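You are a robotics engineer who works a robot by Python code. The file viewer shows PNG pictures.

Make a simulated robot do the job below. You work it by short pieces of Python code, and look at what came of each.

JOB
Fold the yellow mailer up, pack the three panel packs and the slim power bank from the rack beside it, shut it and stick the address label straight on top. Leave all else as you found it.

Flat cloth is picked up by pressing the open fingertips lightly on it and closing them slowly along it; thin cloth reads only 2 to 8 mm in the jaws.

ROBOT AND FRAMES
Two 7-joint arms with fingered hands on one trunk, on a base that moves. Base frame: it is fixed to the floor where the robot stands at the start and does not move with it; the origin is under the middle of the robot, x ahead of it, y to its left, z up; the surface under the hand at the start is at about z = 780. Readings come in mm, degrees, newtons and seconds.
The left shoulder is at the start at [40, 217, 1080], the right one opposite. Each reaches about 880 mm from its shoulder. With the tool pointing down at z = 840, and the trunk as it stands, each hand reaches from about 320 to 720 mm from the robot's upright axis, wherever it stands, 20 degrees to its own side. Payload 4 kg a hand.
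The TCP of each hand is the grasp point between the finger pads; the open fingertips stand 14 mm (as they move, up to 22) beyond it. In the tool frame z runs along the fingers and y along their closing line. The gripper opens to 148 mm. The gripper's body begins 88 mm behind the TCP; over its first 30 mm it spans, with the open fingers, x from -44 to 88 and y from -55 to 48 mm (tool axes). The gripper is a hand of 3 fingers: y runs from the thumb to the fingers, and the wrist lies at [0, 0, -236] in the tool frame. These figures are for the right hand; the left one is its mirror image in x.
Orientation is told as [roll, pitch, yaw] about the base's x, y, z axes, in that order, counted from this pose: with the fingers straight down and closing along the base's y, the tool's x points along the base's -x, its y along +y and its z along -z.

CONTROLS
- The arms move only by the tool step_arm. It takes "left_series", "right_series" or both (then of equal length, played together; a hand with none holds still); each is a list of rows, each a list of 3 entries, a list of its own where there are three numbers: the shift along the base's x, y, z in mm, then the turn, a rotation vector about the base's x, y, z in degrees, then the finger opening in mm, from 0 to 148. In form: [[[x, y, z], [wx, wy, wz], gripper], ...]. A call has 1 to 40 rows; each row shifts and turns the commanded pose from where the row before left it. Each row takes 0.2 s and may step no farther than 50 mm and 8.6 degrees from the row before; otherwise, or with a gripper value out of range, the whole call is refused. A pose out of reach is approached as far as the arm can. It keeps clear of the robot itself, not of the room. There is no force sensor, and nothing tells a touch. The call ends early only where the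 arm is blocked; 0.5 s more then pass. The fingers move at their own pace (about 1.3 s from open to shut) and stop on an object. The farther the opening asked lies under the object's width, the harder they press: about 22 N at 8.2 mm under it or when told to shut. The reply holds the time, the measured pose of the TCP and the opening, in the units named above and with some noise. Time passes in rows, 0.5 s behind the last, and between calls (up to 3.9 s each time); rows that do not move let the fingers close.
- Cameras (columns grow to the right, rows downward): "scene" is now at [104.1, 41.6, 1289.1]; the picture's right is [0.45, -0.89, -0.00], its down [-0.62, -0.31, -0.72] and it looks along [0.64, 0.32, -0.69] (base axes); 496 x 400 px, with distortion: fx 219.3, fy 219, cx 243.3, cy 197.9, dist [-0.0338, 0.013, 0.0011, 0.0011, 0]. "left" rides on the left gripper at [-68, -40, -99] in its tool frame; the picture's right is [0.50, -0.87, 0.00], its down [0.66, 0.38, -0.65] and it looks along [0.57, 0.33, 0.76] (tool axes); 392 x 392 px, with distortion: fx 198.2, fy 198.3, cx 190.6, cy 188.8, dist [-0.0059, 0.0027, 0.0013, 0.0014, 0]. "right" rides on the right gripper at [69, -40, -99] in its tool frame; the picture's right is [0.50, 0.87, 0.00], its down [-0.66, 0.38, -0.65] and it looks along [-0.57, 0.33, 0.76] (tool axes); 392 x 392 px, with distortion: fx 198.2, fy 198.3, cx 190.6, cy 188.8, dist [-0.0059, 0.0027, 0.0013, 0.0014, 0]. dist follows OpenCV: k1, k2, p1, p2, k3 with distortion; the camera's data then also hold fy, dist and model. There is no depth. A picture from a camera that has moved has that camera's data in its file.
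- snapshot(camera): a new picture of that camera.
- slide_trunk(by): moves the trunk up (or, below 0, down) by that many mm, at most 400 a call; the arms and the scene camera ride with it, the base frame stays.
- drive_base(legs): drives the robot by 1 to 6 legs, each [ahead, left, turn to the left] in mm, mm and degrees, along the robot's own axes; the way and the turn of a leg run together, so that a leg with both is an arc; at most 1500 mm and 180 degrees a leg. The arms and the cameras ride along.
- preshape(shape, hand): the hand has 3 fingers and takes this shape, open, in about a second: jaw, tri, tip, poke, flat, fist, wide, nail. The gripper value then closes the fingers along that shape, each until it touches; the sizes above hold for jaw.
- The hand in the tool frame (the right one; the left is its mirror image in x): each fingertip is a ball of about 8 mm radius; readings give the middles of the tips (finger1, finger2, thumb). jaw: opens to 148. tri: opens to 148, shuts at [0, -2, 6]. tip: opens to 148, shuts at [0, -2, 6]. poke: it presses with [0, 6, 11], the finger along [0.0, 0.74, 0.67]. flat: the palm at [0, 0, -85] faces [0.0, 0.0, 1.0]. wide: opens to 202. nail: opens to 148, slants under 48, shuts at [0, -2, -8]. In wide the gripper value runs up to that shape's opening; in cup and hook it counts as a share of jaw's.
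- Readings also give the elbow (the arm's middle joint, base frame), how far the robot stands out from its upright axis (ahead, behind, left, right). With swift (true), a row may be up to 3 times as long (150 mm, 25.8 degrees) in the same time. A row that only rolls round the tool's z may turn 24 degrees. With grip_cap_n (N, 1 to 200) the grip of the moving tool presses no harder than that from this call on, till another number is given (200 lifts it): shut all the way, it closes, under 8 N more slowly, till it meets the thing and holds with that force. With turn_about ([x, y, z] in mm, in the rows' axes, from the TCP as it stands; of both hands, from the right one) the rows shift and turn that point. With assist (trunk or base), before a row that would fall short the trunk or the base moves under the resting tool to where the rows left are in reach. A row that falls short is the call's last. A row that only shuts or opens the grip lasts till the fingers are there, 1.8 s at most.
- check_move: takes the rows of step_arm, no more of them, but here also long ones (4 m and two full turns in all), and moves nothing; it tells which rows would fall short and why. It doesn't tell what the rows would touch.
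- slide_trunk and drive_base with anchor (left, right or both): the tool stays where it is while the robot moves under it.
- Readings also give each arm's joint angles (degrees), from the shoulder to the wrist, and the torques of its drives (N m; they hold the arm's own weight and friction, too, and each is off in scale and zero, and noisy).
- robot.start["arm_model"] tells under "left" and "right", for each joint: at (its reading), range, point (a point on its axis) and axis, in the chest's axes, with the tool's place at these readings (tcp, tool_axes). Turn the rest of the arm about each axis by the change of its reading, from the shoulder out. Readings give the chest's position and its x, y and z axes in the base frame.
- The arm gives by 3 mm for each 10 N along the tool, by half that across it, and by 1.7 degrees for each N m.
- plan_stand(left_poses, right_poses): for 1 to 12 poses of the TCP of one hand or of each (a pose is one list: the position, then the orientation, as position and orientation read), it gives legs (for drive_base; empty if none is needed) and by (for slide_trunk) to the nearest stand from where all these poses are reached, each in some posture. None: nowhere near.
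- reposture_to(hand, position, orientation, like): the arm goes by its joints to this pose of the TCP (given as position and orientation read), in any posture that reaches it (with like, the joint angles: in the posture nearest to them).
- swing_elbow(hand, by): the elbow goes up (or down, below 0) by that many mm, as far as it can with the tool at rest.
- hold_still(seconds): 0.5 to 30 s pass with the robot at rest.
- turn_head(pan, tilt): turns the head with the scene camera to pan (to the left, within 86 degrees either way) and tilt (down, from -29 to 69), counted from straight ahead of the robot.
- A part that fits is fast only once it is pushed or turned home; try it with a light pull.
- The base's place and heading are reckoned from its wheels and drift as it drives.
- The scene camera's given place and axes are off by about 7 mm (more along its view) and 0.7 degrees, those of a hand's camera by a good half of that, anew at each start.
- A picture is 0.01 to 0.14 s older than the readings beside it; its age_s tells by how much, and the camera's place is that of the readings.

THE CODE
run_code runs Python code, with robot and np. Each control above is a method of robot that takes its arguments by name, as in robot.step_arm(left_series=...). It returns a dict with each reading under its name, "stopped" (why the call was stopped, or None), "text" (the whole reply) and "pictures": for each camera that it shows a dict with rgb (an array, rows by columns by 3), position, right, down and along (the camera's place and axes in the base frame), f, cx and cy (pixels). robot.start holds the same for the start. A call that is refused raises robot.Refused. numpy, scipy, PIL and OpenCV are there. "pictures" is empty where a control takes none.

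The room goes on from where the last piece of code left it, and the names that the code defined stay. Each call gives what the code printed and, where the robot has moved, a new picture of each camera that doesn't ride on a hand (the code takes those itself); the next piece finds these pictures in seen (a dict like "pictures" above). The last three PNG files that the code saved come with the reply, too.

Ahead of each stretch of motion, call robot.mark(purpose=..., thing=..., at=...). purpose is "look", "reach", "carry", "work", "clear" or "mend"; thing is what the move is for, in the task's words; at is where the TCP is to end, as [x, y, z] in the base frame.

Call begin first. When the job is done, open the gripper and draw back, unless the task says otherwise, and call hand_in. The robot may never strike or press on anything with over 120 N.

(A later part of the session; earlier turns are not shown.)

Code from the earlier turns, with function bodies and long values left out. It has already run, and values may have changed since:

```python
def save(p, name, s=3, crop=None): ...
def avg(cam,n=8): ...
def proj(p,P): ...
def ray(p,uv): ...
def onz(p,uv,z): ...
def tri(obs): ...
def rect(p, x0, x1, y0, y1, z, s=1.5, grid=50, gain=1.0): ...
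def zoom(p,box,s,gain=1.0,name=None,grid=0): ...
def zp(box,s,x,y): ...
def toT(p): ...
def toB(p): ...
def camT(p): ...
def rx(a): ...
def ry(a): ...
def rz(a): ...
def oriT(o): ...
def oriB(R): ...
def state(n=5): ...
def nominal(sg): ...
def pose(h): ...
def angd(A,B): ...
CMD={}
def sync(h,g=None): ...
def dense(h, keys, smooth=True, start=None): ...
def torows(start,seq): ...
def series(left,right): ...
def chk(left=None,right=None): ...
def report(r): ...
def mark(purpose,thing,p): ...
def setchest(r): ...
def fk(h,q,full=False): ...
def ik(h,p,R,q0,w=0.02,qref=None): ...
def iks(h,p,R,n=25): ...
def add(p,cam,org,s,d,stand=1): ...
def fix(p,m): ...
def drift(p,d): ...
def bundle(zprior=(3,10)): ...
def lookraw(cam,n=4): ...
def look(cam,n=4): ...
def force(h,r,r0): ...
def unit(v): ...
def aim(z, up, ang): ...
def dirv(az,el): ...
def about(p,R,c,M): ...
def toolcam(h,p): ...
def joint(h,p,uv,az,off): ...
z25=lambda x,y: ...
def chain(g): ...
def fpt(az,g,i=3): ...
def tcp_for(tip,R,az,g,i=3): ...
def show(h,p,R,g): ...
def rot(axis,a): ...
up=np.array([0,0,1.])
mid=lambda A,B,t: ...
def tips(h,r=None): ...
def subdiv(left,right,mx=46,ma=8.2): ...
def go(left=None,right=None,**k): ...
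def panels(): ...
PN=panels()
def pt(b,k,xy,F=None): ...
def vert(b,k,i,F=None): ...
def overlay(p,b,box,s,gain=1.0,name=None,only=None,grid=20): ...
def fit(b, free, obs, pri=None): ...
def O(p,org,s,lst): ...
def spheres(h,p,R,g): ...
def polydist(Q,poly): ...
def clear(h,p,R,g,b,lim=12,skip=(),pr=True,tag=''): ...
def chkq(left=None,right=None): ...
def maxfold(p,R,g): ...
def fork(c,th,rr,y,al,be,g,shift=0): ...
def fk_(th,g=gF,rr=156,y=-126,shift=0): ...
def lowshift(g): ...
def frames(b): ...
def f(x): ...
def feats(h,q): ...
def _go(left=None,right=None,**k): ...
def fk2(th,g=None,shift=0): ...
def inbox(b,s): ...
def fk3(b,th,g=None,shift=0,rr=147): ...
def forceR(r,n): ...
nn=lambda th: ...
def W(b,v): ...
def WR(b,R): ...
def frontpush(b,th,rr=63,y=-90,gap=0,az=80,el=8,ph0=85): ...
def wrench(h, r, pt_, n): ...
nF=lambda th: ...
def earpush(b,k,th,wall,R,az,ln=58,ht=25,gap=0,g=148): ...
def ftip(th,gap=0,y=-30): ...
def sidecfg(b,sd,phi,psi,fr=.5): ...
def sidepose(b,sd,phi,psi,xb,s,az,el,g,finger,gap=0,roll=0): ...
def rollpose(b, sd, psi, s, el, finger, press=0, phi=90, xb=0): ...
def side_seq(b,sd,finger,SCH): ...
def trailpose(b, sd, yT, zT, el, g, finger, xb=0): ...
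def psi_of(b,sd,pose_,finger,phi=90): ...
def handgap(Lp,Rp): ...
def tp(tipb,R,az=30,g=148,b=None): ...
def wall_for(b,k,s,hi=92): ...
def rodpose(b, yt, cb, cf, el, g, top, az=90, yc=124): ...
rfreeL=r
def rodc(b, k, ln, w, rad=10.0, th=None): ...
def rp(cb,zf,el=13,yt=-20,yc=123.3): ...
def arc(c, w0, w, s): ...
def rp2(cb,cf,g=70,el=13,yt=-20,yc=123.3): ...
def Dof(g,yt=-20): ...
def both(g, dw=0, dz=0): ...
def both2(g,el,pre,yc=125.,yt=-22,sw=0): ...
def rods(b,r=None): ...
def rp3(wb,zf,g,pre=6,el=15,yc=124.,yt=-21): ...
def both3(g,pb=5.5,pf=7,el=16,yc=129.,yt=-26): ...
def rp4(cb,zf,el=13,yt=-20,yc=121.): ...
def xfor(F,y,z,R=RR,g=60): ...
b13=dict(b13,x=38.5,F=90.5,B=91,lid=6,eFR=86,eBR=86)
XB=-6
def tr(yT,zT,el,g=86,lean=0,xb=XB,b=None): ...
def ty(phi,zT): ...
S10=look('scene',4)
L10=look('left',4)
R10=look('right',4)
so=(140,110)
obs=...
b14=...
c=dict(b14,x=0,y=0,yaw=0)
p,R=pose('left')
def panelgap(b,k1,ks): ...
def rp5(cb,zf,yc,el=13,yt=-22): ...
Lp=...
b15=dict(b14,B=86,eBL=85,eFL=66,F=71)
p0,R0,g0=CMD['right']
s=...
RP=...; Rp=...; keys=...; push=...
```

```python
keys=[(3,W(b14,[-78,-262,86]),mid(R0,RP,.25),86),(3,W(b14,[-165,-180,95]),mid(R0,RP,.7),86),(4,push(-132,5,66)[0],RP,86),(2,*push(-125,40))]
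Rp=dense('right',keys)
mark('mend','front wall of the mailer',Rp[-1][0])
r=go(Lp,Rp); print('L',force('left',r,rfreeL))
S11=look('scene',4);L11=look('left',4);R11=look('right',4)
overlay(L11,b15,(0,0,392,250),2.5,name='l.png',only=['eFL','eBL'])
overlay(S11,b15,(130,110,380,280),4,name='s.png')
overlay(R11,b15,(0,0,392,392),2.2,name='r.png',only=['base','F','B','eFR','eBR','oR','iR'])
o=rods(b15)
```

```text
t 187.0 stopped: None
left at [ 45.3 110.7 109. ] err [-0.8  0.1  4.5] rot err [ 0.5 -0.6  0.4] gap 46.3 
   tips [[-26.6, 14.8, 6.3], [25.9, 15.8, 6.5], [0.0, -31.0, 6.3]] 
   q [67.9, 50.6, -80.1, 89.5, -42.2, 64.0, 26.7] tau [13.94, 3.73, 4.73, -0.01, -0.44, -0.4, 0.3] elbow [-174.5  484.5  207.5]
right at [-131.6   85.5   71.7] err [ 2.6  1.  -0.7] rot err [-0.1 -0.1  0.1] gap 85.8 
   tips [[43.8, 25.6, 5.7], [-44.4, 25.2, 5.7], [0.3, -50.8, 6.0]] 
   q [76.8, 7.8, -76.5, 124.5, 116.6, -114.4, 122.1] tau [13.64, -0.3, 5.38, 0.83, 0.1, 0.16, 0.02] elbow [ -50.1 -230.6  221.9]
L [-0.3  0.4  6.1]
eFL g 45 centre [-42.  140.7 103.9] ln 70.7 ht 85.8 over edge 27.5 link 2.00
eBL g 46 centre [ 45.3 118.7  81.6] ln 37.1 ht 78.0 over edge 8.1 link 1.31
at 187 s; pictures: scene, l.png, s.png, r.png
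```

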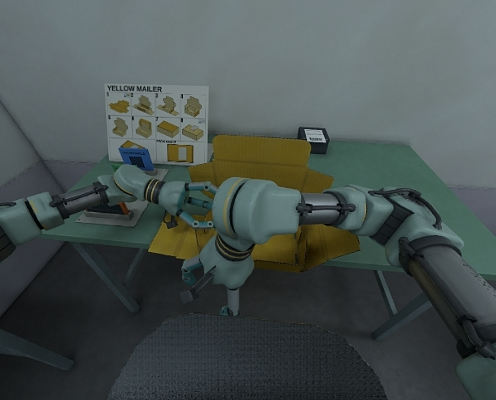

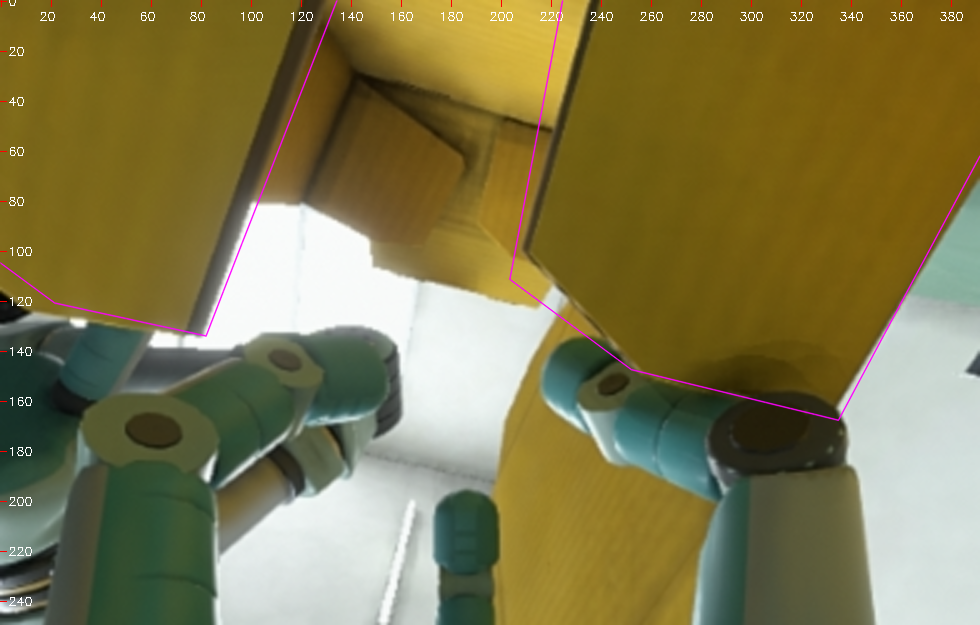

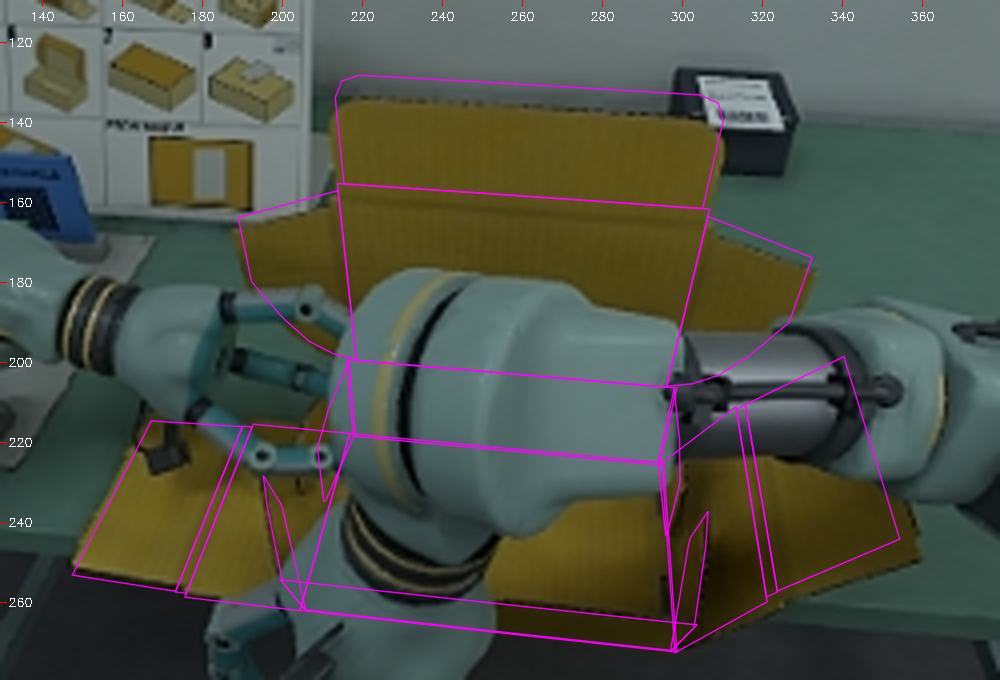

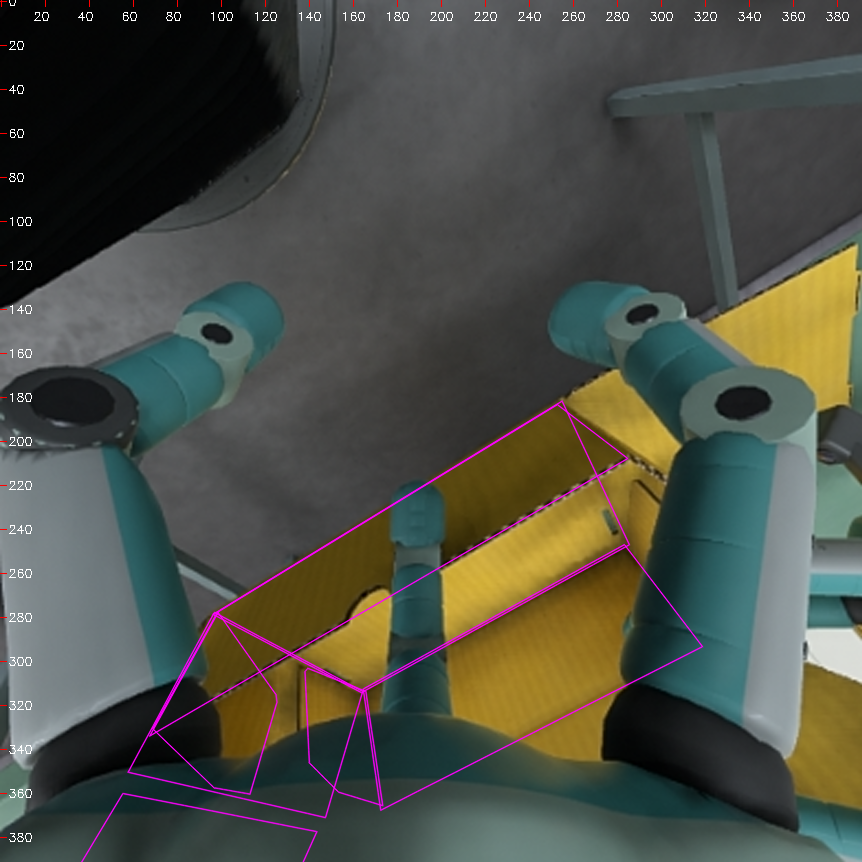

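```python
Lp=[rp5(*a)[0] for a in (((48.8,77.6),97,119),((51.2,78.7),97,119))]
Rp=dense('right',[(5,*push(-92,40))])
mark('work','front wall of the mailer',Rp[-1][0])
r=go(Lp,Rp); print('L',force('left',r,rfreeL))
S11=look('scene',4);L11=look('left',4);R11=look('right',4)
b16=dict(b15,F=90,oR=50)
overlay(L11,b16,(0,0,392,250),2.5,name='l.png',only=['eFL','eBL'])
overlay(S11,b16,(130,110,380,280),4,name='s.png')
overlay(R11,b16,(0,0,392,392),2.2,name='r.png',only=['base','F','B','eFR','eBR','oR','iR'])
o=rods(b16)
```

```text
t 188.6 stopped: None
left at [ 50.4 109.9 109.5] err [ 0.2 -0.7  3.7] rot err [ 0.3 -0.7  0.5] gap 46.4 
   tips [[-26.6, 14.8, 6.3], [25.9, 15.8, 6.5], [-0.2, -32.7, 6.3]] 
   q [67.4, 50.2, -79.6, 88.6, -42.3, 64.1, 24.8] tau [14.3, 3.23, 5.47, 0.0, -0.31, -0.06, 0.21] elbow [-172.4  487.   209.8]
right at [-99.2  82.2  70.7] err [ 2.  -1.8 -1.7] rot err [-0.1 -0.1 -0.2] gap 86.0 
   tips [[43.8, 25.6, 5.7], [-43.8, 24.1, 4.8], [0.3, -50.8, 6.0]] 
   q [75.1, 9.1, -74.3, 119.4, 116.8, -115.8, 115.9] tau [14.03, -0.13, 6.16, 0.3, -0.32, 0.02, -0.09] elbow [ -52.9 -240.3  215.4]
L [ 0.8 -0.5  4.7]
eFL g 45 centre [-34.8 134.2 102. ] ln 45.9 ht 100.8 over edge 31.6 link 1.83
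eBL g 49 centre [ 52.2 118.1  82.2] ln 30.2 ht 79.1 over edge 8.6 link 1.31
at 189 s; pictures: scene, l.png, s.png, r.png
```

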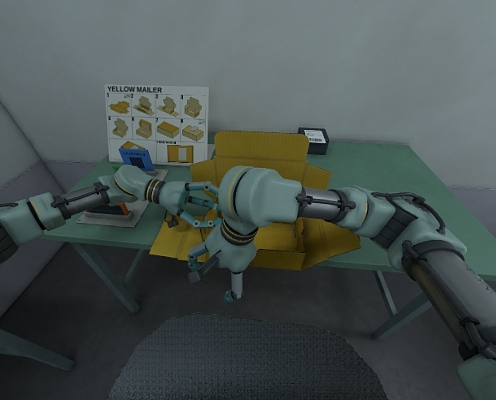

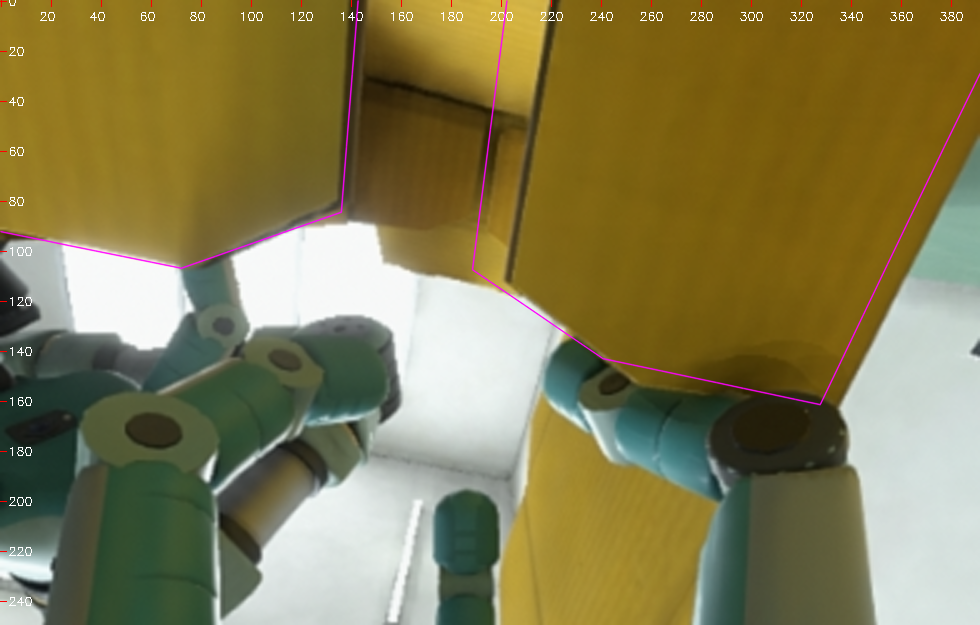

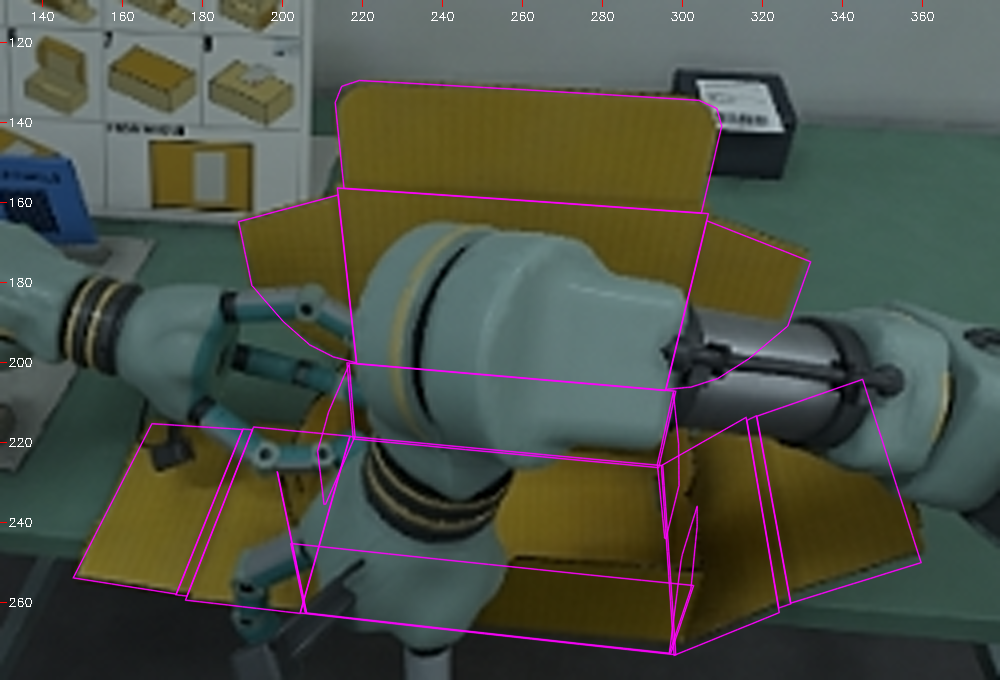

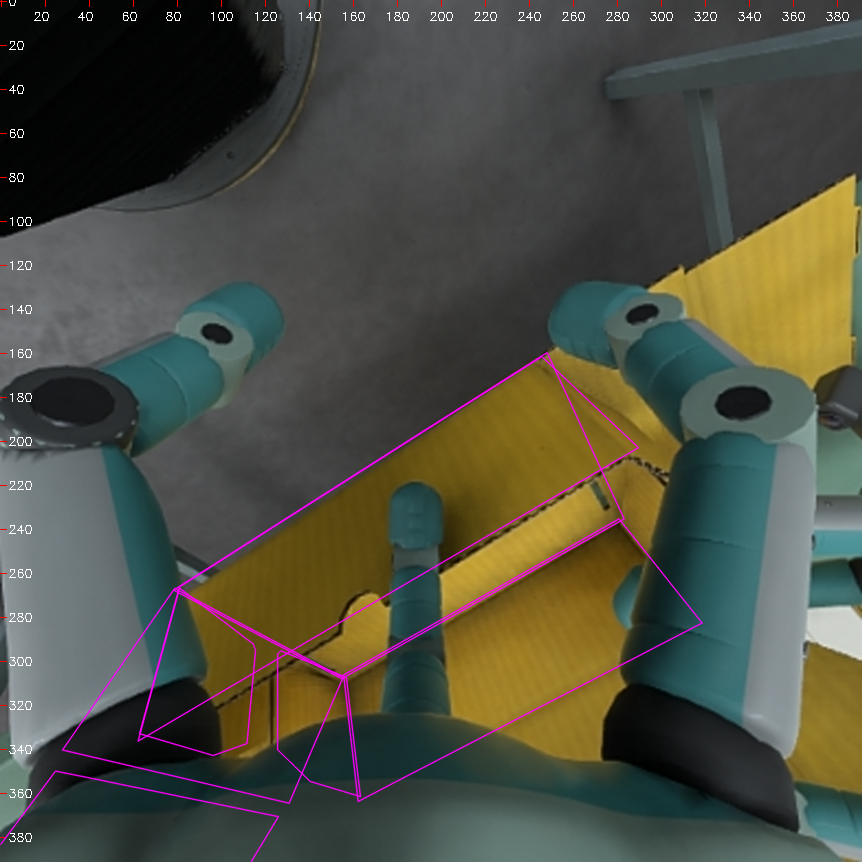

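```python
zoom(S11,(140,110,370,275),4.5,1.6,'s.png',10)
obs=[(L11,'eFL',(-133.7,189,-2.5),np.array([135,81.])),(L11,'eFL',(-145.7,163,-2.5),np.array([72,106.5])),(L11,'eBL',(133.7,189,-2.5),np.array([204.5,113.])),
(R11,'F',(-151.7,115.5,-1),np.array([285.5,207.5])),(R11,'iL',(-70.5,274.3),np.array([388,79.])),(R11,'oL',(-77,194.5),np.array([309,120.])),(R11,'F',(-76.7,-115.5,-2.5),np.array([85,269.])),(R11,'base',3,np.array([154.5,307.])),
(S11,'iL',(-70.5,274.3),np.array([149.3,254.3])),(S11,'wL',(269.7,174.5),np.array([189.8,165.3])),(S11,'wR',(269.7,-174.5),np.array([331.7,172.5])),(S11,'iR',(-70.5,-274.3),np.array([359.7,246])),(S11,'base',(-76.7,-118.3,-2.5),np.array([300.3,270]))]
b17=fit(dict(b16,yaw=1,x=37),['x','y','yaw','F','B','eFL','eBL','oR'],obs)
overlay(S11,b17,(130,110,380,280),4,name='a.png')
o=rods(b17)
```

```text
{'x': 38.9, 'y': 16.6, 'yaw': 0.3, 'F': 90.7, 'B': 86.4, 'eFL': 63.5, 'eBL': 72.3, 'oR': 50.8} rms 1.18
eFL g 45 centre [-36.4 135.  101.8] ln 43.7 ht 101.1 over edge 31.8 link 1.77
eBL g 49 centre [ 51.7 125.   82. ] ln 31.4 ht 79.1 over edge 8.7 link 1.49
at 189 s; pictures: s.png, a.png
```

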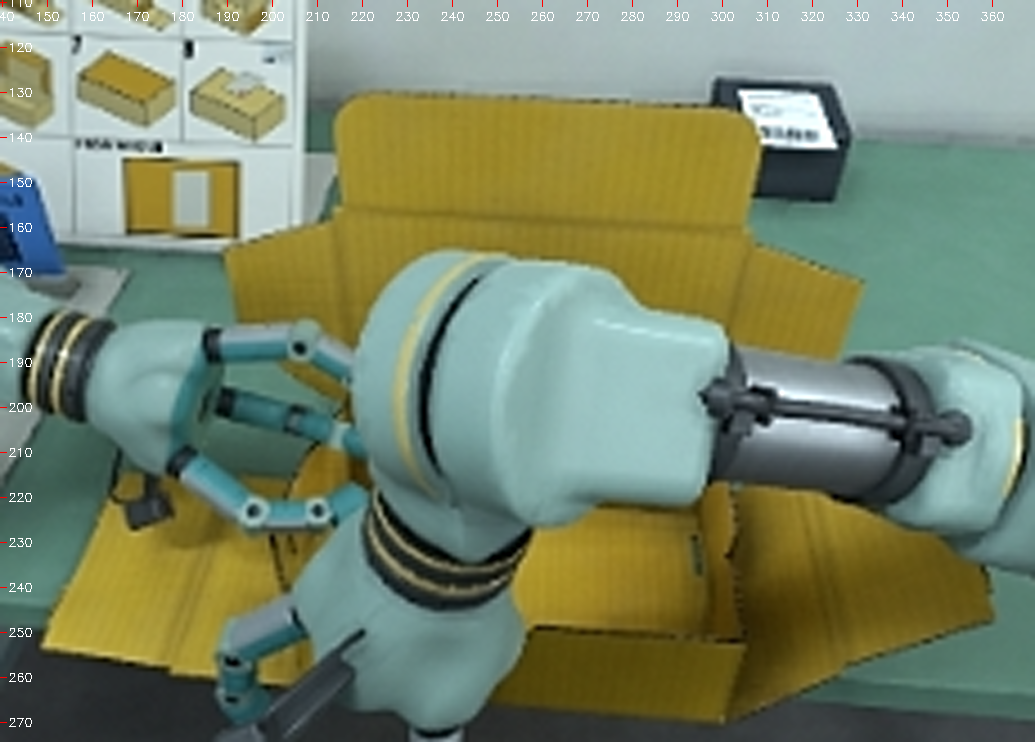

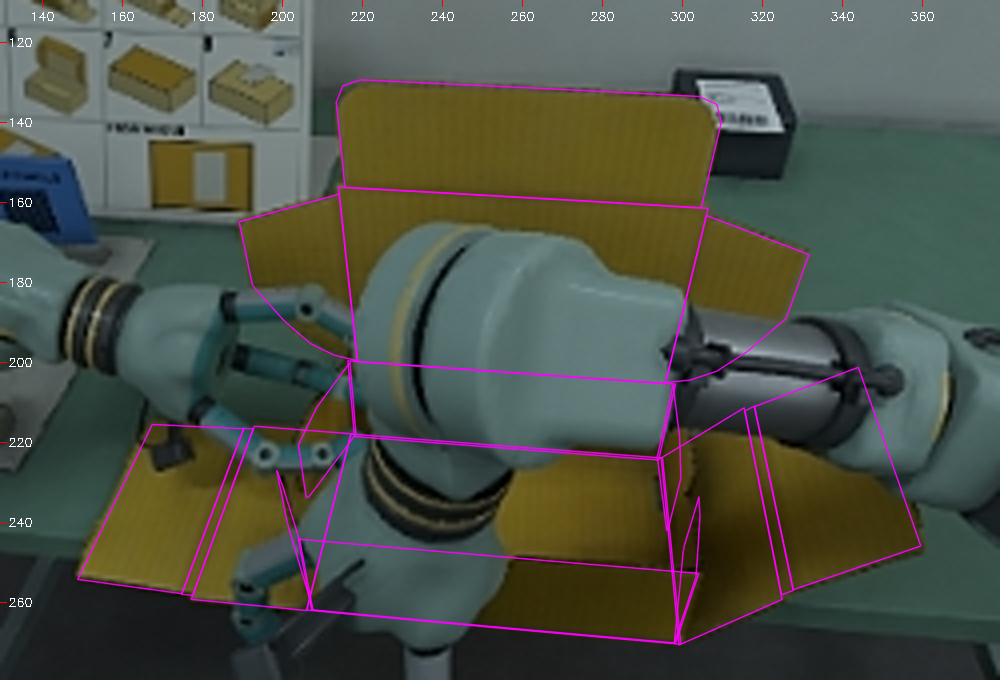

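```python
Lp=[rp5(*a)[0] for a in (((51.2,78.7),88,119),((51.2,78.5),80,119),((51.2,78),75,119),((51.2,77.5),72.5,119))]
clear('left',*Lp[-1],b17,lim=18)
mark('work','left ears of the mailer',Lp[-1][0])
r=go(Lp,None)
Lp=[Lp[-1]]+[rp5((51.2,77.5),72.5,yc)[0] for yc in (116,112.5,109)]
b13=dict(b17,eFL=79,eBL=90,B=85.5,F=89)
st=tr(232,36,10)
keys=[(2,push(-118,25,64)[0],RP,86),(4,W(b17,[-168,-130,92]),mid(RP,st[1],.15),86),(4,W(b17,[-125,-250,84]),mid(RP,st[1],.7),86),(3,W(b17,[-45,-255,66]),st[1],86),(2,*st)]
Rp0=dense('right',keys)
print([clear('right',*s,b13,lim=15,pr=False) for s in Rp0]); print(chkq(None,Rp0))
```

```text
left [ 44. 111.  93.] {'eFL': 'f150_mid -9', 'eBL': 'f-90_mid -7', 'wL': 'f-90_prox 14', 'oL': 'cam 18', 'sL': 'cam 14', 'iL': 'cam 9', 'table': 'cam 11'}
t 190.1 stopped: None
left at [ 45.4 110.9  98.5] err [1.2 0.3 5.2] rot err [0.6 0.1 0.2] gap 46.4 
   tips [[-24.2, 18.7, 5.9], [25.9, 15.8, 6.5], [-0.2, -32.7, 6.3]] 
   q [63.2, 52.0, -76.0, 92.9, -44.4, 58.2, 13.7] tau [11.8, 4.68, 3.04, 0.05, -1.03, -0.33, 0.01] elbow [-185.8  490.3  198.4]
right at [-99.   82.4  70.8] err [ 2.2 -1.6 -1.6] rot err [-0.1 -0.1 -0.1] gap 86.7 
   tips [[43.8, 25.6, 5.7], [-43.9, 26.3, 6.0], [0.3, -50.8, 6.0]] 
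   q [75.1, 9.1, -74.3, 119.3, 116.8, -115.8, 115.7] tau [13.89, -0.89, 5.31, 1.08, 0.17, 0.14, -0.04] elbow [ -53.6 -237.3  216.2]
[{}, {}, {}, {}, {}, {}, {}, {}, {}, {}, {}, {'iR': 'f30_tip -1'}, {'iR': 'f30_tip 3'}, {'iR': 'f30_tip -4'}, {'iR': 'f30_tip -5'}]
every row is in reach
at 190 s; pictures: scene
```

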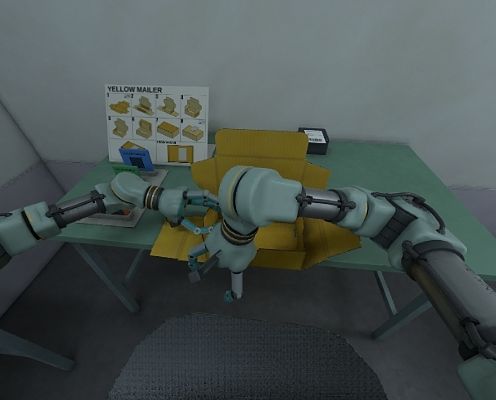

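```python
def ps(phi,psi,s,el,gap=-1.3,b=None,g=86,sd='R',finger=30,xb=XB): return sidepose(b or b13,sd,phi,psi,xb,s,90,el,g,finger,gap)
T2=[(51,-11.5,60,5),(60,-4,59,5),(70,4,58,6),(80,13,57,10),(87,21,56,16),(90,30,55,24)]
Q=[]
for a in T2:
    s,c=ps(*a);Q.append(s);print(a,'trail',np.round(rz(-b13['yaw'])@(s[0]+s[1]@fpt(150,86)-[b13['x'],b13['y'],0])),panelgap(c,'iR',['wR','lid']),end='');clear('right',*s,c,lim=16)
st=(Q[0][0]+[0,-30,-3],Q[0][1],86)
keys=[(2,push(-118,25,64)[0],RP,86),(4,W(b17,[-168,-130,92]),mid(RP,st[1],.15),86),(4,W(b17,[-128,-262,72]),mid(RP,st[1],.7),86),(3,W(b17,[-50,-272,48]),st[1],86),(2,*st)]
Rp0=dense('right',keys)
print([clear('right',*s,b13,lim=15,pr=False) for s in Rp0]); print(chkq(None,Rp0+Q))
```

```text
(51, -11.5, 60, 5) trail [  38. -230.   21.] {} right [  34. -217.   47.] {'iR': 'f30_tip -1', 'table': 'body 7'}
(60, -4, 59, 5) trail [  38. -207.   41.] {} right [  34. -195.   67.] {'iR': 'f30_tip -1'}
(70, 4, 58, 6) trail [  38. -179.   57.] {'wR': 9.2} right [  34. -166.   83.] {'iR': 'f30_tip -1'}
(80, 13, 57, 10) trail [  38. -151.   66.] {'wR': 8.2} right [  34. -136.   92.] {'oR': 'f-90_tip 11', 'sR': 'f-90_tip 12', 'iR': 'f30_tip -1'}
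(87, 21, 56, 16) trail [  38. -134.   67.] {'wR': 7.9, 'lid': 8.1} right [  34. -116.   93.] {'eFR': 'f-90_tip 3', 'eBR': 'f150_tip 7', 'oR': 'f-90_tip 2', 'sR': 'f-90_tip 5', 'iR': 'f30_tip -1'}
(90, 30, 55, 24) trail [  38. -128.   67.] {'wR': 7.8, 'lid': 7.8} right [  33. -106.   93.] {'eFR': 'f-90_tip -3', 'eBR': 'f150_tip 2', 'oR': 'f-90_tip -1', 'sR': 'f-90_tip 4', 'iR': 'f30_tip -1'}
[{}, {}, {}, {}, {}, {}, {}, {}, {}, {}, {}, {}, {'table': 'f150_prox 9'}, {'table': 'body 5'}, {'table': 'body 4'}]
every row is in reach
at 190 s; pictures: scene
```

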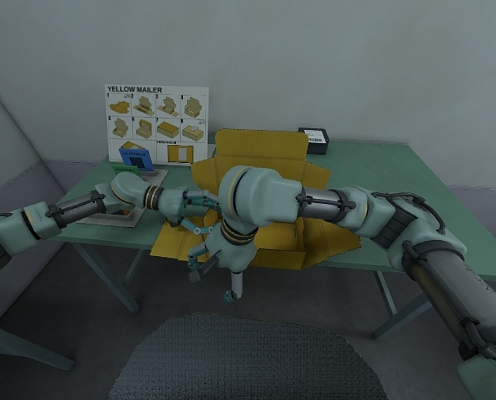

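```python
T2=[(51,-11.5,62,12),(60,-4,60,9),(70,4,58,8),(80,13,57,11),(87,21,56,16),(90,30,55,24)]
Q=[]
for a in T2:
    s,c=ps(*a);Q.append(s);clear('right',*s,c,lim=16)
st=(Q[0][0]+[0,-28,0],Q[0][1],86)
keys=[(2,push(-118,25,64)[0],RP,86),(4,W(b17,[-168,-130,92]),mid(RP,st[1],.15),86),(4,W(b17,[-128,-264,76]),mid(RP,st[1],.7),86),(3,W(b17,[-50,-274,56]),st[1],86),(2,*st)]
Rp0=dense('right',keys)
print([clear('right',*s,b13,lim=18,pr=False) for s in Rp0])
mark('reach','right side wall of the mailer',st[0])
r=go(Lp,Rp0); rfreeR=r; print('L',force('left',r,rfreeL))
S12=look('scene',4);L12=look('left',4);R12=look('right',4)
overlay(L12,b13,(0,0,392,250),2.5,name='l.png',only=['eFL','eBL','eFR','eBR'])
overlay(S12,b13,(130,110,380,280),4,name='s.png')
overlay(R12,b13,(0,0,392,392),2.2,name='r.png',only=['oR','iR','wR','lid'])
o=rods(b13)
```

```text
right [  34. -225.   50.] {'iR': 'f30_tip -1', 'table': 'f150_mid 14'}
 right [  34. -199.   69.] {'iR': 'f30_tip -1'}
 right [  34. -168.   84.] {'iR': 'f30_tip -1'}
 right [  34. -137.   92.] {'oR': 'f-90_tip 12', 'sR': 'f-90_tip 13', 'iR': 'f30_tip -1'}
 right [  34. -116.   93.] {'eFR': 'f-90_tip 3', 'eBR': 'f150_tip 7', 'oR': 'f-90_tip 2', 'sR': 'f-90_tip 5', 'iR': 'f30_tip -1'}
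 right [  33. -106.   93.] {'eFR': 'f-90_tip -3', 'eBR': 'f150_tip 2', 'oR': 'f-90_tip -1', 'sR': 'f-90_tip 4', 'iR': 'f30_tip -1'}
[{}, {}, {}, {}, {}, {}, {}, {}, {}, {}, {}, {'iR': 'f30_tip 14'}, {}, {'table': 'f150_mid 16'}, {'table': 'f150_mid 14'}]
t 195.8 stopped: None
left at [46.2 99.5 98.7] err [ 2.3 -1.1  5.4] rot err [0.9 0.3 0.1] gap 46.1 
   tips [[-26.9, 15.3, 6.0], [25.9, 15.8, 6.5], [0.4, -30.7, 6.2]] 
   q [64.0, 51.0, -76.5, 93.3, -44.8, 57.1, 15.4] tau [8.94, 3.09, 0.9, 0.82, -1.41, -0.07, -0.24] elbow [-180.   485.3  197.1]
right at [  36.2 -253.4   48.7] err [ 2.2 -0.4 -1. ] rot err [ 0.2  0.  -0.2] gap 86.6 
   tips [[43.8, 25.6, 5.7], [-43.9, 26.3, 6.0], [0.3, -50.8, 6.0]] 
   q [32.8, 46.6, -22.5, 71.8, 163.5, -108.7, 9.2] tau [11.62, 9.59, 4.09, 2.92, 0.89, 0.31, -0.03] elbow [-244.3 -468.5   97.6]
L [ 2.4  3.5 13.9]
eFL g 45 centre [-36.1 123.7  79. ] ln 42.8 ht 77.0 over edge 7.6 link 1.73
eBL g 45 centre [ 52.8 115.5  83.6] ln 30.3 ht 80.2 over edge 9.7 link 1.53
at 196 s; pictures: scene, l.png, s.png, r.png
```

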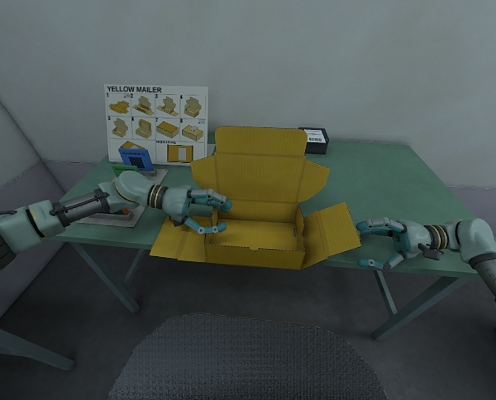

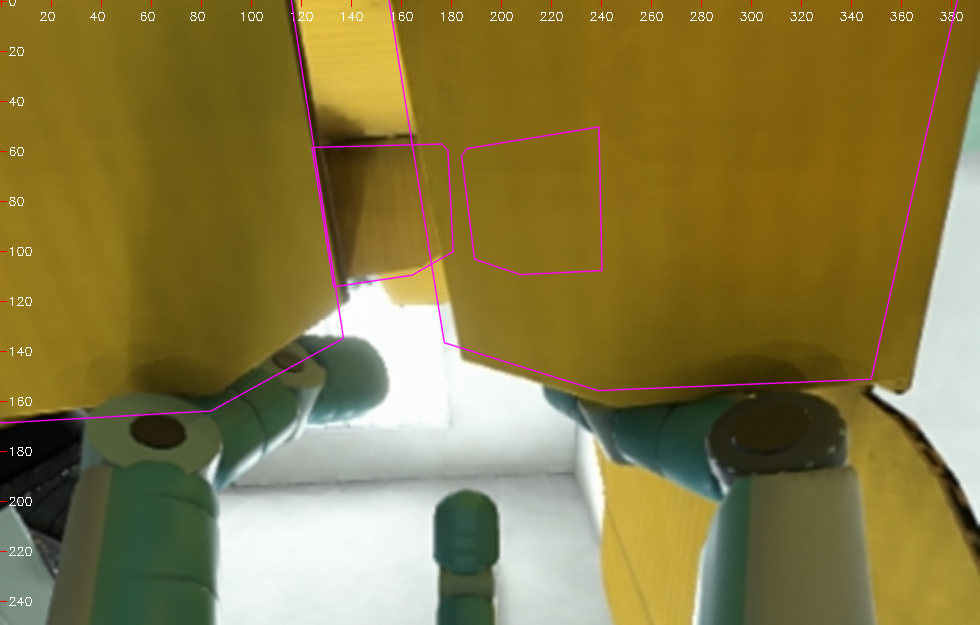

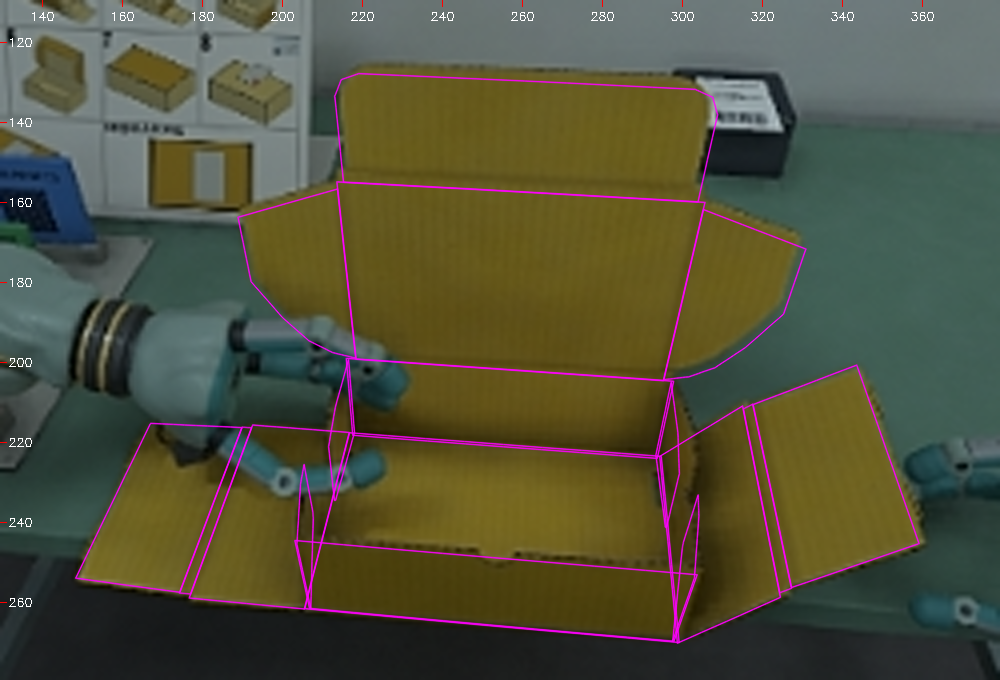

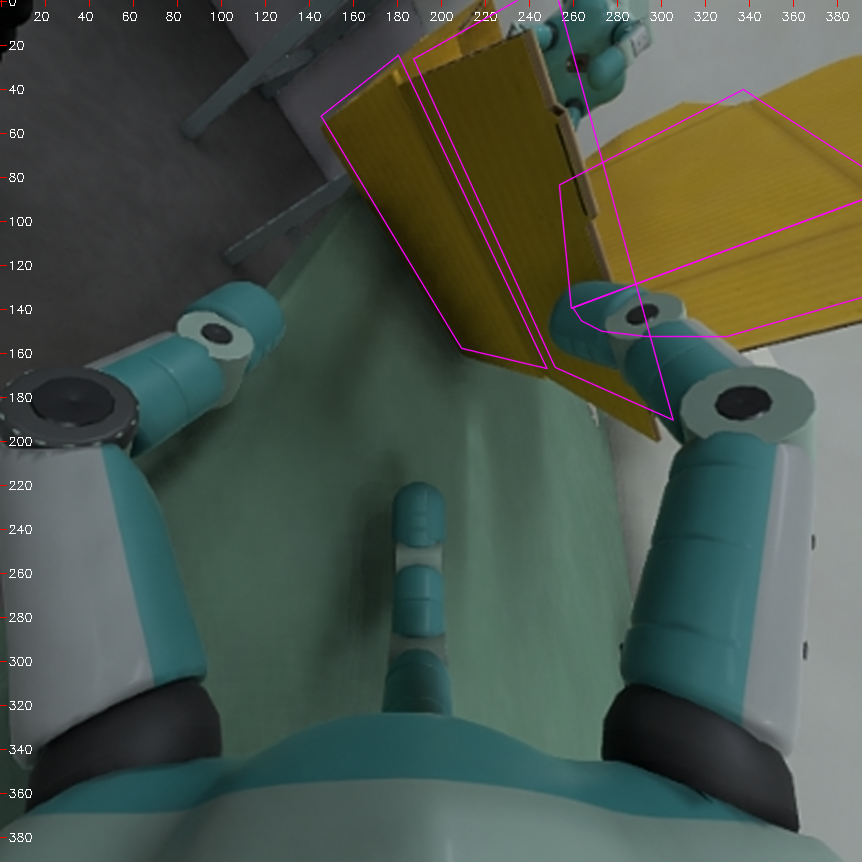

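```python
obs=O(R12,(0,0),2.2,[('iR',(70.5,-274.3,-2.5),(657,440)),('iR',(-70.5,-274.3,-2.5),(527,32)),('oR',(77,-194.5,-2.5),(546,377)),('oR',(-77,-194.5,-2.5),(392,70)),('oR',(77,-118.3,-2.5),(462,355)),('oR',(-77,-118.3,-2.5),(321,125))])
obs+=O(S12,(130,110),4,[('iL',(-70.5,274.3),(76,580)),('iR',(-70.5,-274.3),(925,546)),('wL',(269.7,174.5),(240,214)),('wR',(269.7,-174.5),(799,235)),('lid',(299.7,-108.5),(700,193)),('base',(-76.7,-118.3,-2.5),(678,641)),('F',(-151.7,-115.5,-1),(697,567))])
b18=fit(b13,['x','y','yaw','F','B','oR','sR','iR'],obs,{'sR':4,'iR':4})
overlay(R12,b18,(0,0,392,392),2.2,name='r.png',only=['oR','iR','wR','lid'])
p,R=pose('right');Rk,t=frames(b18)['iR'];print((p+R@fpt(30,86)-t)@Rk+[0,202,0])
clear('right',p,R,86,b18,lim=30)
```

```text
{'x': 40.2, 'y': 16.4, 'yaw': 1.0, 'F': 91.4, 'B': 83.3, 'oR': 49.6, 'sR': -7.1, 'iR': -7.2} rms 0.56
[ -8.5 -84.5 -20.5]
 right [  36. -253.   49.] {'iR': 'f30_tip 13', 'table': 'f150_mid 13'}
at 196 s; pictures: r.png
```

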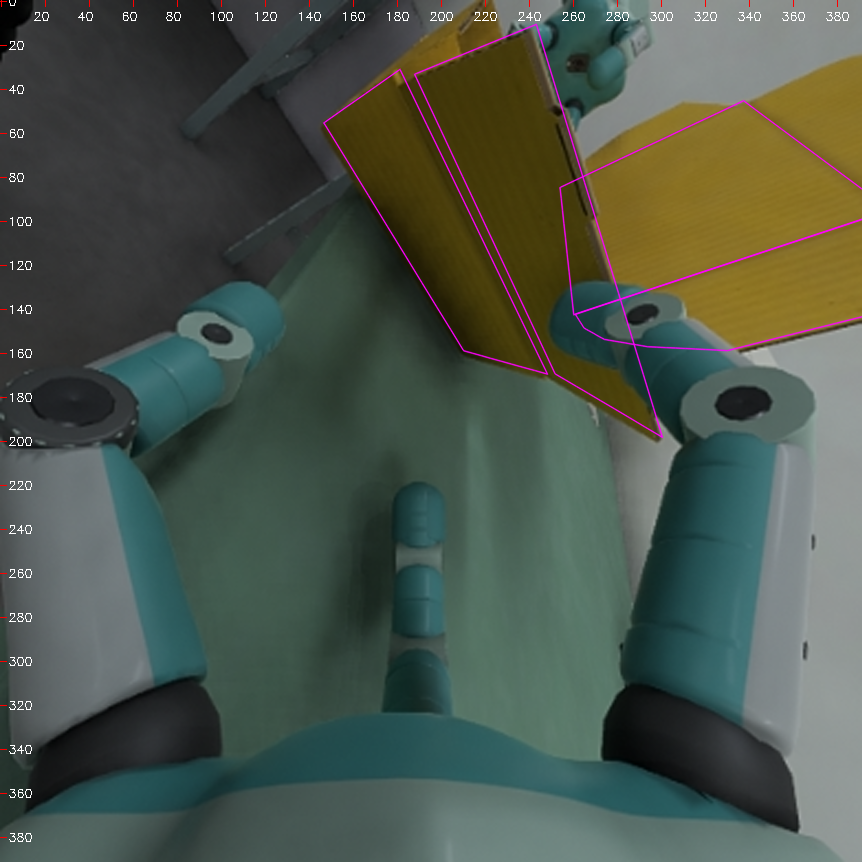

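```python
b13=dict(b18,eFR=90,eBR=90,B=85,F=89.5)
T2=[(49.6,-14.3,62,13),(54,-11,61,11),(60,-6,60,9),(70,3,58,8),(80,12,57,11),(87,21,56,16),(90,30,55,23)]
Q=[ps(*a)[0] for a in T2]
clear('right',*Q[0],b18,lim=16)
Rp=dense('right',[(2,*Q[0]),(1,*Q[1]),(1,*Q[2])]+[(2,*q) for q in Q[3:5]]+[(2,*Q[5]),(1,*Q[6])])
Lp=[rp5((49.0,76.8),73.5,109)[0]]
mark('work','right side wall of the mailer',Rp[-1][0])
r=go(Lp,Rp); print('L',force('left',r,rfreeL),'R',force('right',r,rfreeR))
S=look('scene',4);L=look('left',4);Rr=look('right',4)
c=sidecfg(b13,'R',90,30)
overlay(L,c,(0,0,392,250),2.5,name='l.png',only=['eFL','eBL','eFR','eBR','iR'])
overlay(S,c,(130,110,380,280),4,name='s.png')
overlay(Rr,c,(0,0,392,392),2.2,name='r.png',only=['oR','iR','wR','lid'])
```

```text
right [  39. -230.   45.] {'iR': 'f30_tip -2', 'table': 'f150_mid 9'}
t 198.8 stopped: None
left at [44.5 98.5 98.2] err [ 2.4 -2.2  4.7] rot err [ 1.  -0.1 -0.2] gap 46.4 
   tips [[-27.6, 15.2, 6.0], [25.9, 15.8, 6.5], [0.4, -30.7, 6.2]] 
   q [64.1, 51.2, -76.8, 93.5, -44.9, 57.4, 15.9] tau [9.33, 3.16, 1.41, 1.14, -1.18, 0.03, -0.19] elbow [-180.1  490.3  196.3]
right at [  39.2 -108.4   92.3] err [ 2.8 -2.7  0.1] rot err [-0.3 -0.  -0.3] gap 86.6 
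   tips [[44.6, 24.2, 6.1], [-45.6, 24.3, 4.9], [0.3, -52.0, 6.2]] 
   q [40.5, 40.1, -30.3, 96.8, 136.7, -89.0, 29.2] tau [12.84, 3.85, 3.1, 4.1, 1.12, 0.99, 0.12] elbow [-201.9 -435.4  100.5]
L [ 2.8  3.4 12.6] R [-2.3 -9.7  0.8]
at 199 s; pictures: scene, l.png, s.png, r.png
```

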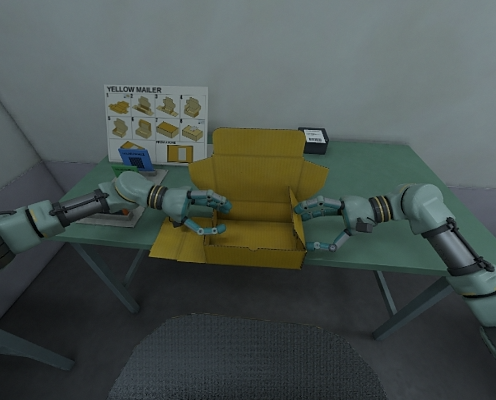

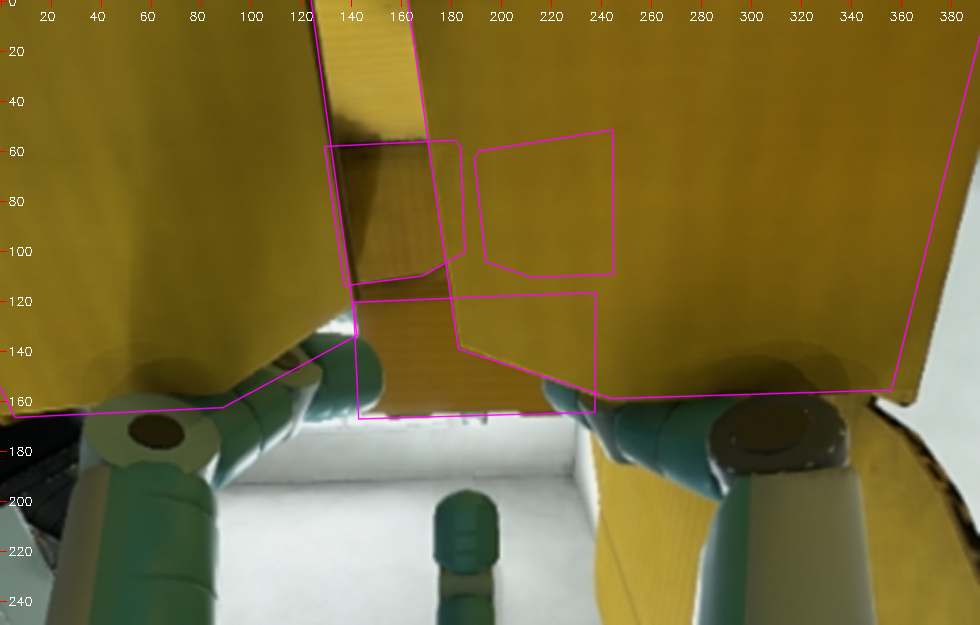

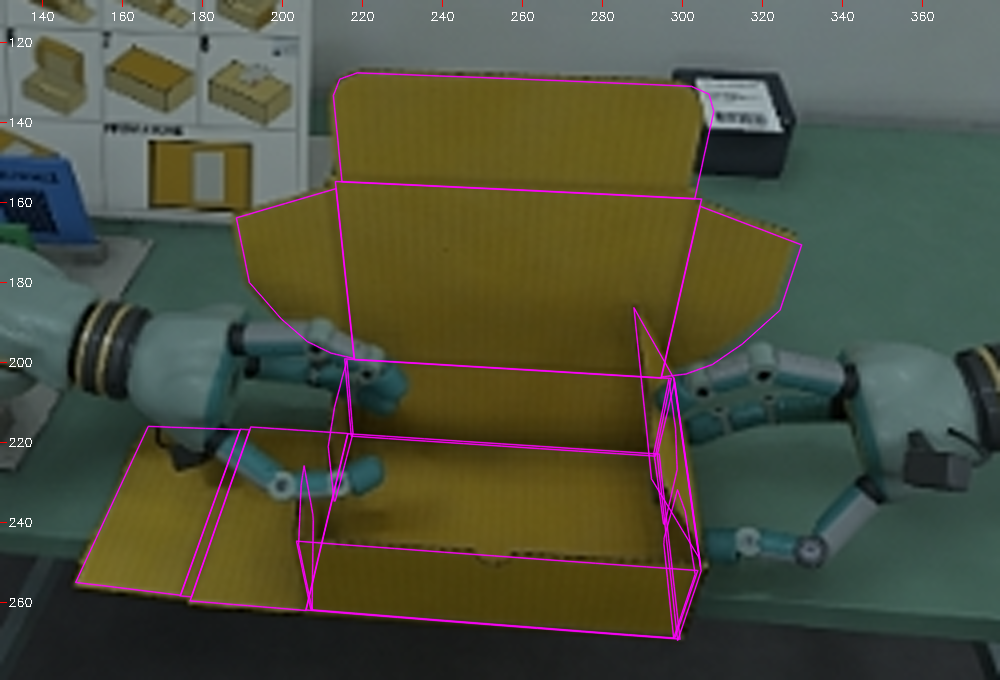

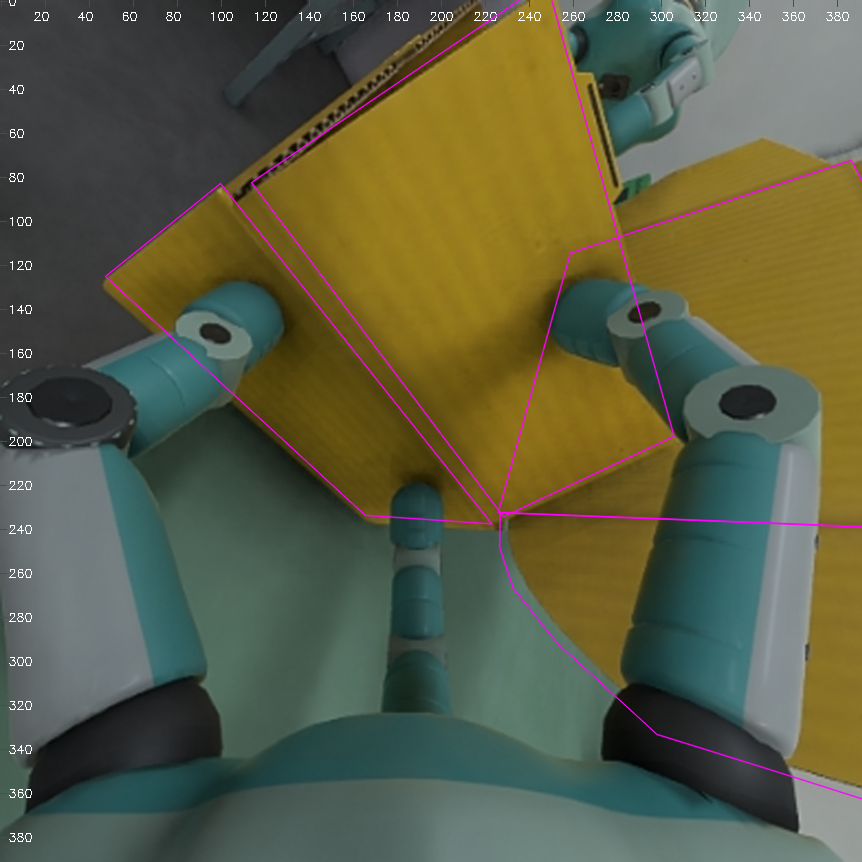

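```python
T3=[(129.5,67,30),(129.5,67,38),(129.5,66,46),(129.5,65,54),(129.5,63,62),(129.5,61,70),(129.5,58,77),(129.5,55,83)]
Q=[tr(yT,zT,el,lean=max(0,(el-40)/10)) for yT,zT,el in T3]
for q in Q:
    a=psi_of(b13,'R',q,30,90);c=sidecfg(b13,'R',90,a[0]);print(a,panelgap(c,'iR',['wR','lid','B','F']),end='');clear('right',*q,c,lim=14,skip=['eFR','eBR','sR'])
print(chkq(None,Q),handgap([CMD['left']],Q))
r=go(None,Q); print('L',force('left',r,rfreeL),'R',force('right',r,rfreeR))
S=look('scene',4);L=look('left',4);Rr=look('right',4)
overlay(L,c,(0,0,392,250),2.5,name='l.png',only=['eFL','eBL','iR'])
overlay(S,c,(130,110,380,280),4,name='s.png')
overlay(Rr,c,(0,0,392,392),2.2,name='r.png',only=['oR','iR','base','F'])
```

```text
(np.float64(37.5), np.float64(53.6)) {'wR': 8.5, 'lid': 8.6, 'B': 57.9} right [  36. -106.   92.] {'oR': 'f-90_tip 1', 'iR': 'f30_tip -0'}
(np.float64(48.0), np.float64(53.2)) {'wR': 8.5, 'lid': 8.5, 'B': 57.9} right [  36. -102.   91.] {'oR': 'f-90_tip 1', 'iR': 'f30_tip -0'}
(np.float64(59.5), np.float64(52.4)) {'wR': 8.5, 'lid': 8.6, 'B': 51.8} right [ 36. -99.  88.] {'oR': 'f-90_tip 1', 'iR': 'f30_tip -0'}
(np.float64(71.0), np.float64(52.4)) {'wR': 8.5, 'lid': 8.5, 'B': 45.6} right [ 36. -96.  85.] {'oR': 'f-90_tip 1', 'iR': 'f30_tip -0'}
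(np.float64(83.5), np.float64(52.8)) {'wR': 8.5, 'lid': 8.5, 'B': 39.5} right [ 36. -94.  80.] {'oR': 'f-90_tip 1', 'iR': 'f30_tip -0'}
(np.float64(95.5), np.float64(54.4)) {'wR': 8.5, 'lid': 8.5, 'B': 9.5, 'F': 3.6} right [ 35. -91.  75.] {'oR': 'f-90_tip 1', 'iR': 'f30_tip -0'}
(np.float64(106.5), np.float64(56.9)) {'wR': 8.5, 'lid': 8.5, 'B': 9.0, 'F': 3.0} right [ 35. -90.  70.] {'oR': 'f-90_tip 1', 'iR': 'f30_tip -0'}
(np.float64(116.0), np.float64(60.0)) {'wR': 8.5, 'lid': 8.6, 'B': 8.8, 'F': 2.8} right [ 35. -89.  64.] {'oR': 'f-90_tip 1', 'iR': 'f30_tip 0'}
every row is in reach 99
t 201.4 stopped: None
left at [43.8 99.8 99.1] err [ 1.7 -0.8  5.6] rot err [ 0.9  0.1 -0.1] gap 45.3 
   tips [[-26.5, 15.4, 5.1], [25.9, 15.8, 6.5], [0.4, -30.7, 6.2]] 
   q [64.1, 51.2, -76.7, 93.7, -44.7, 57.1, 16.4] tau [10.44, 4.62, 1.38, 0.59, -1.36, -0.23, -0.17] elbow [-181.6  489.7  198.8]
right at [ 37.2 -88.6  64.2] err [1.8 0.  0.1] rot err [0.1 0.1 0.2] gap 86.1 
   tips [[45.2, 24.7, 6.1], [-44.1, 24.5, 6.0], [-0.1, -51.2, 5.9]] 
   q [77.8, 30.5, -72.9, 106.8, 120.0, -117.2, 81.8] tau [15.66, 0.78, 4.9, 0.28, 0.06, -0.16, 0.0] elbow [ -83.7 -371.5  237.1]
L [ 1.6  1.3 12.8] R [-5.2 -1.5 -1.7]
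at 201 s; pictures: scene, l.png, s.png, r.png
```

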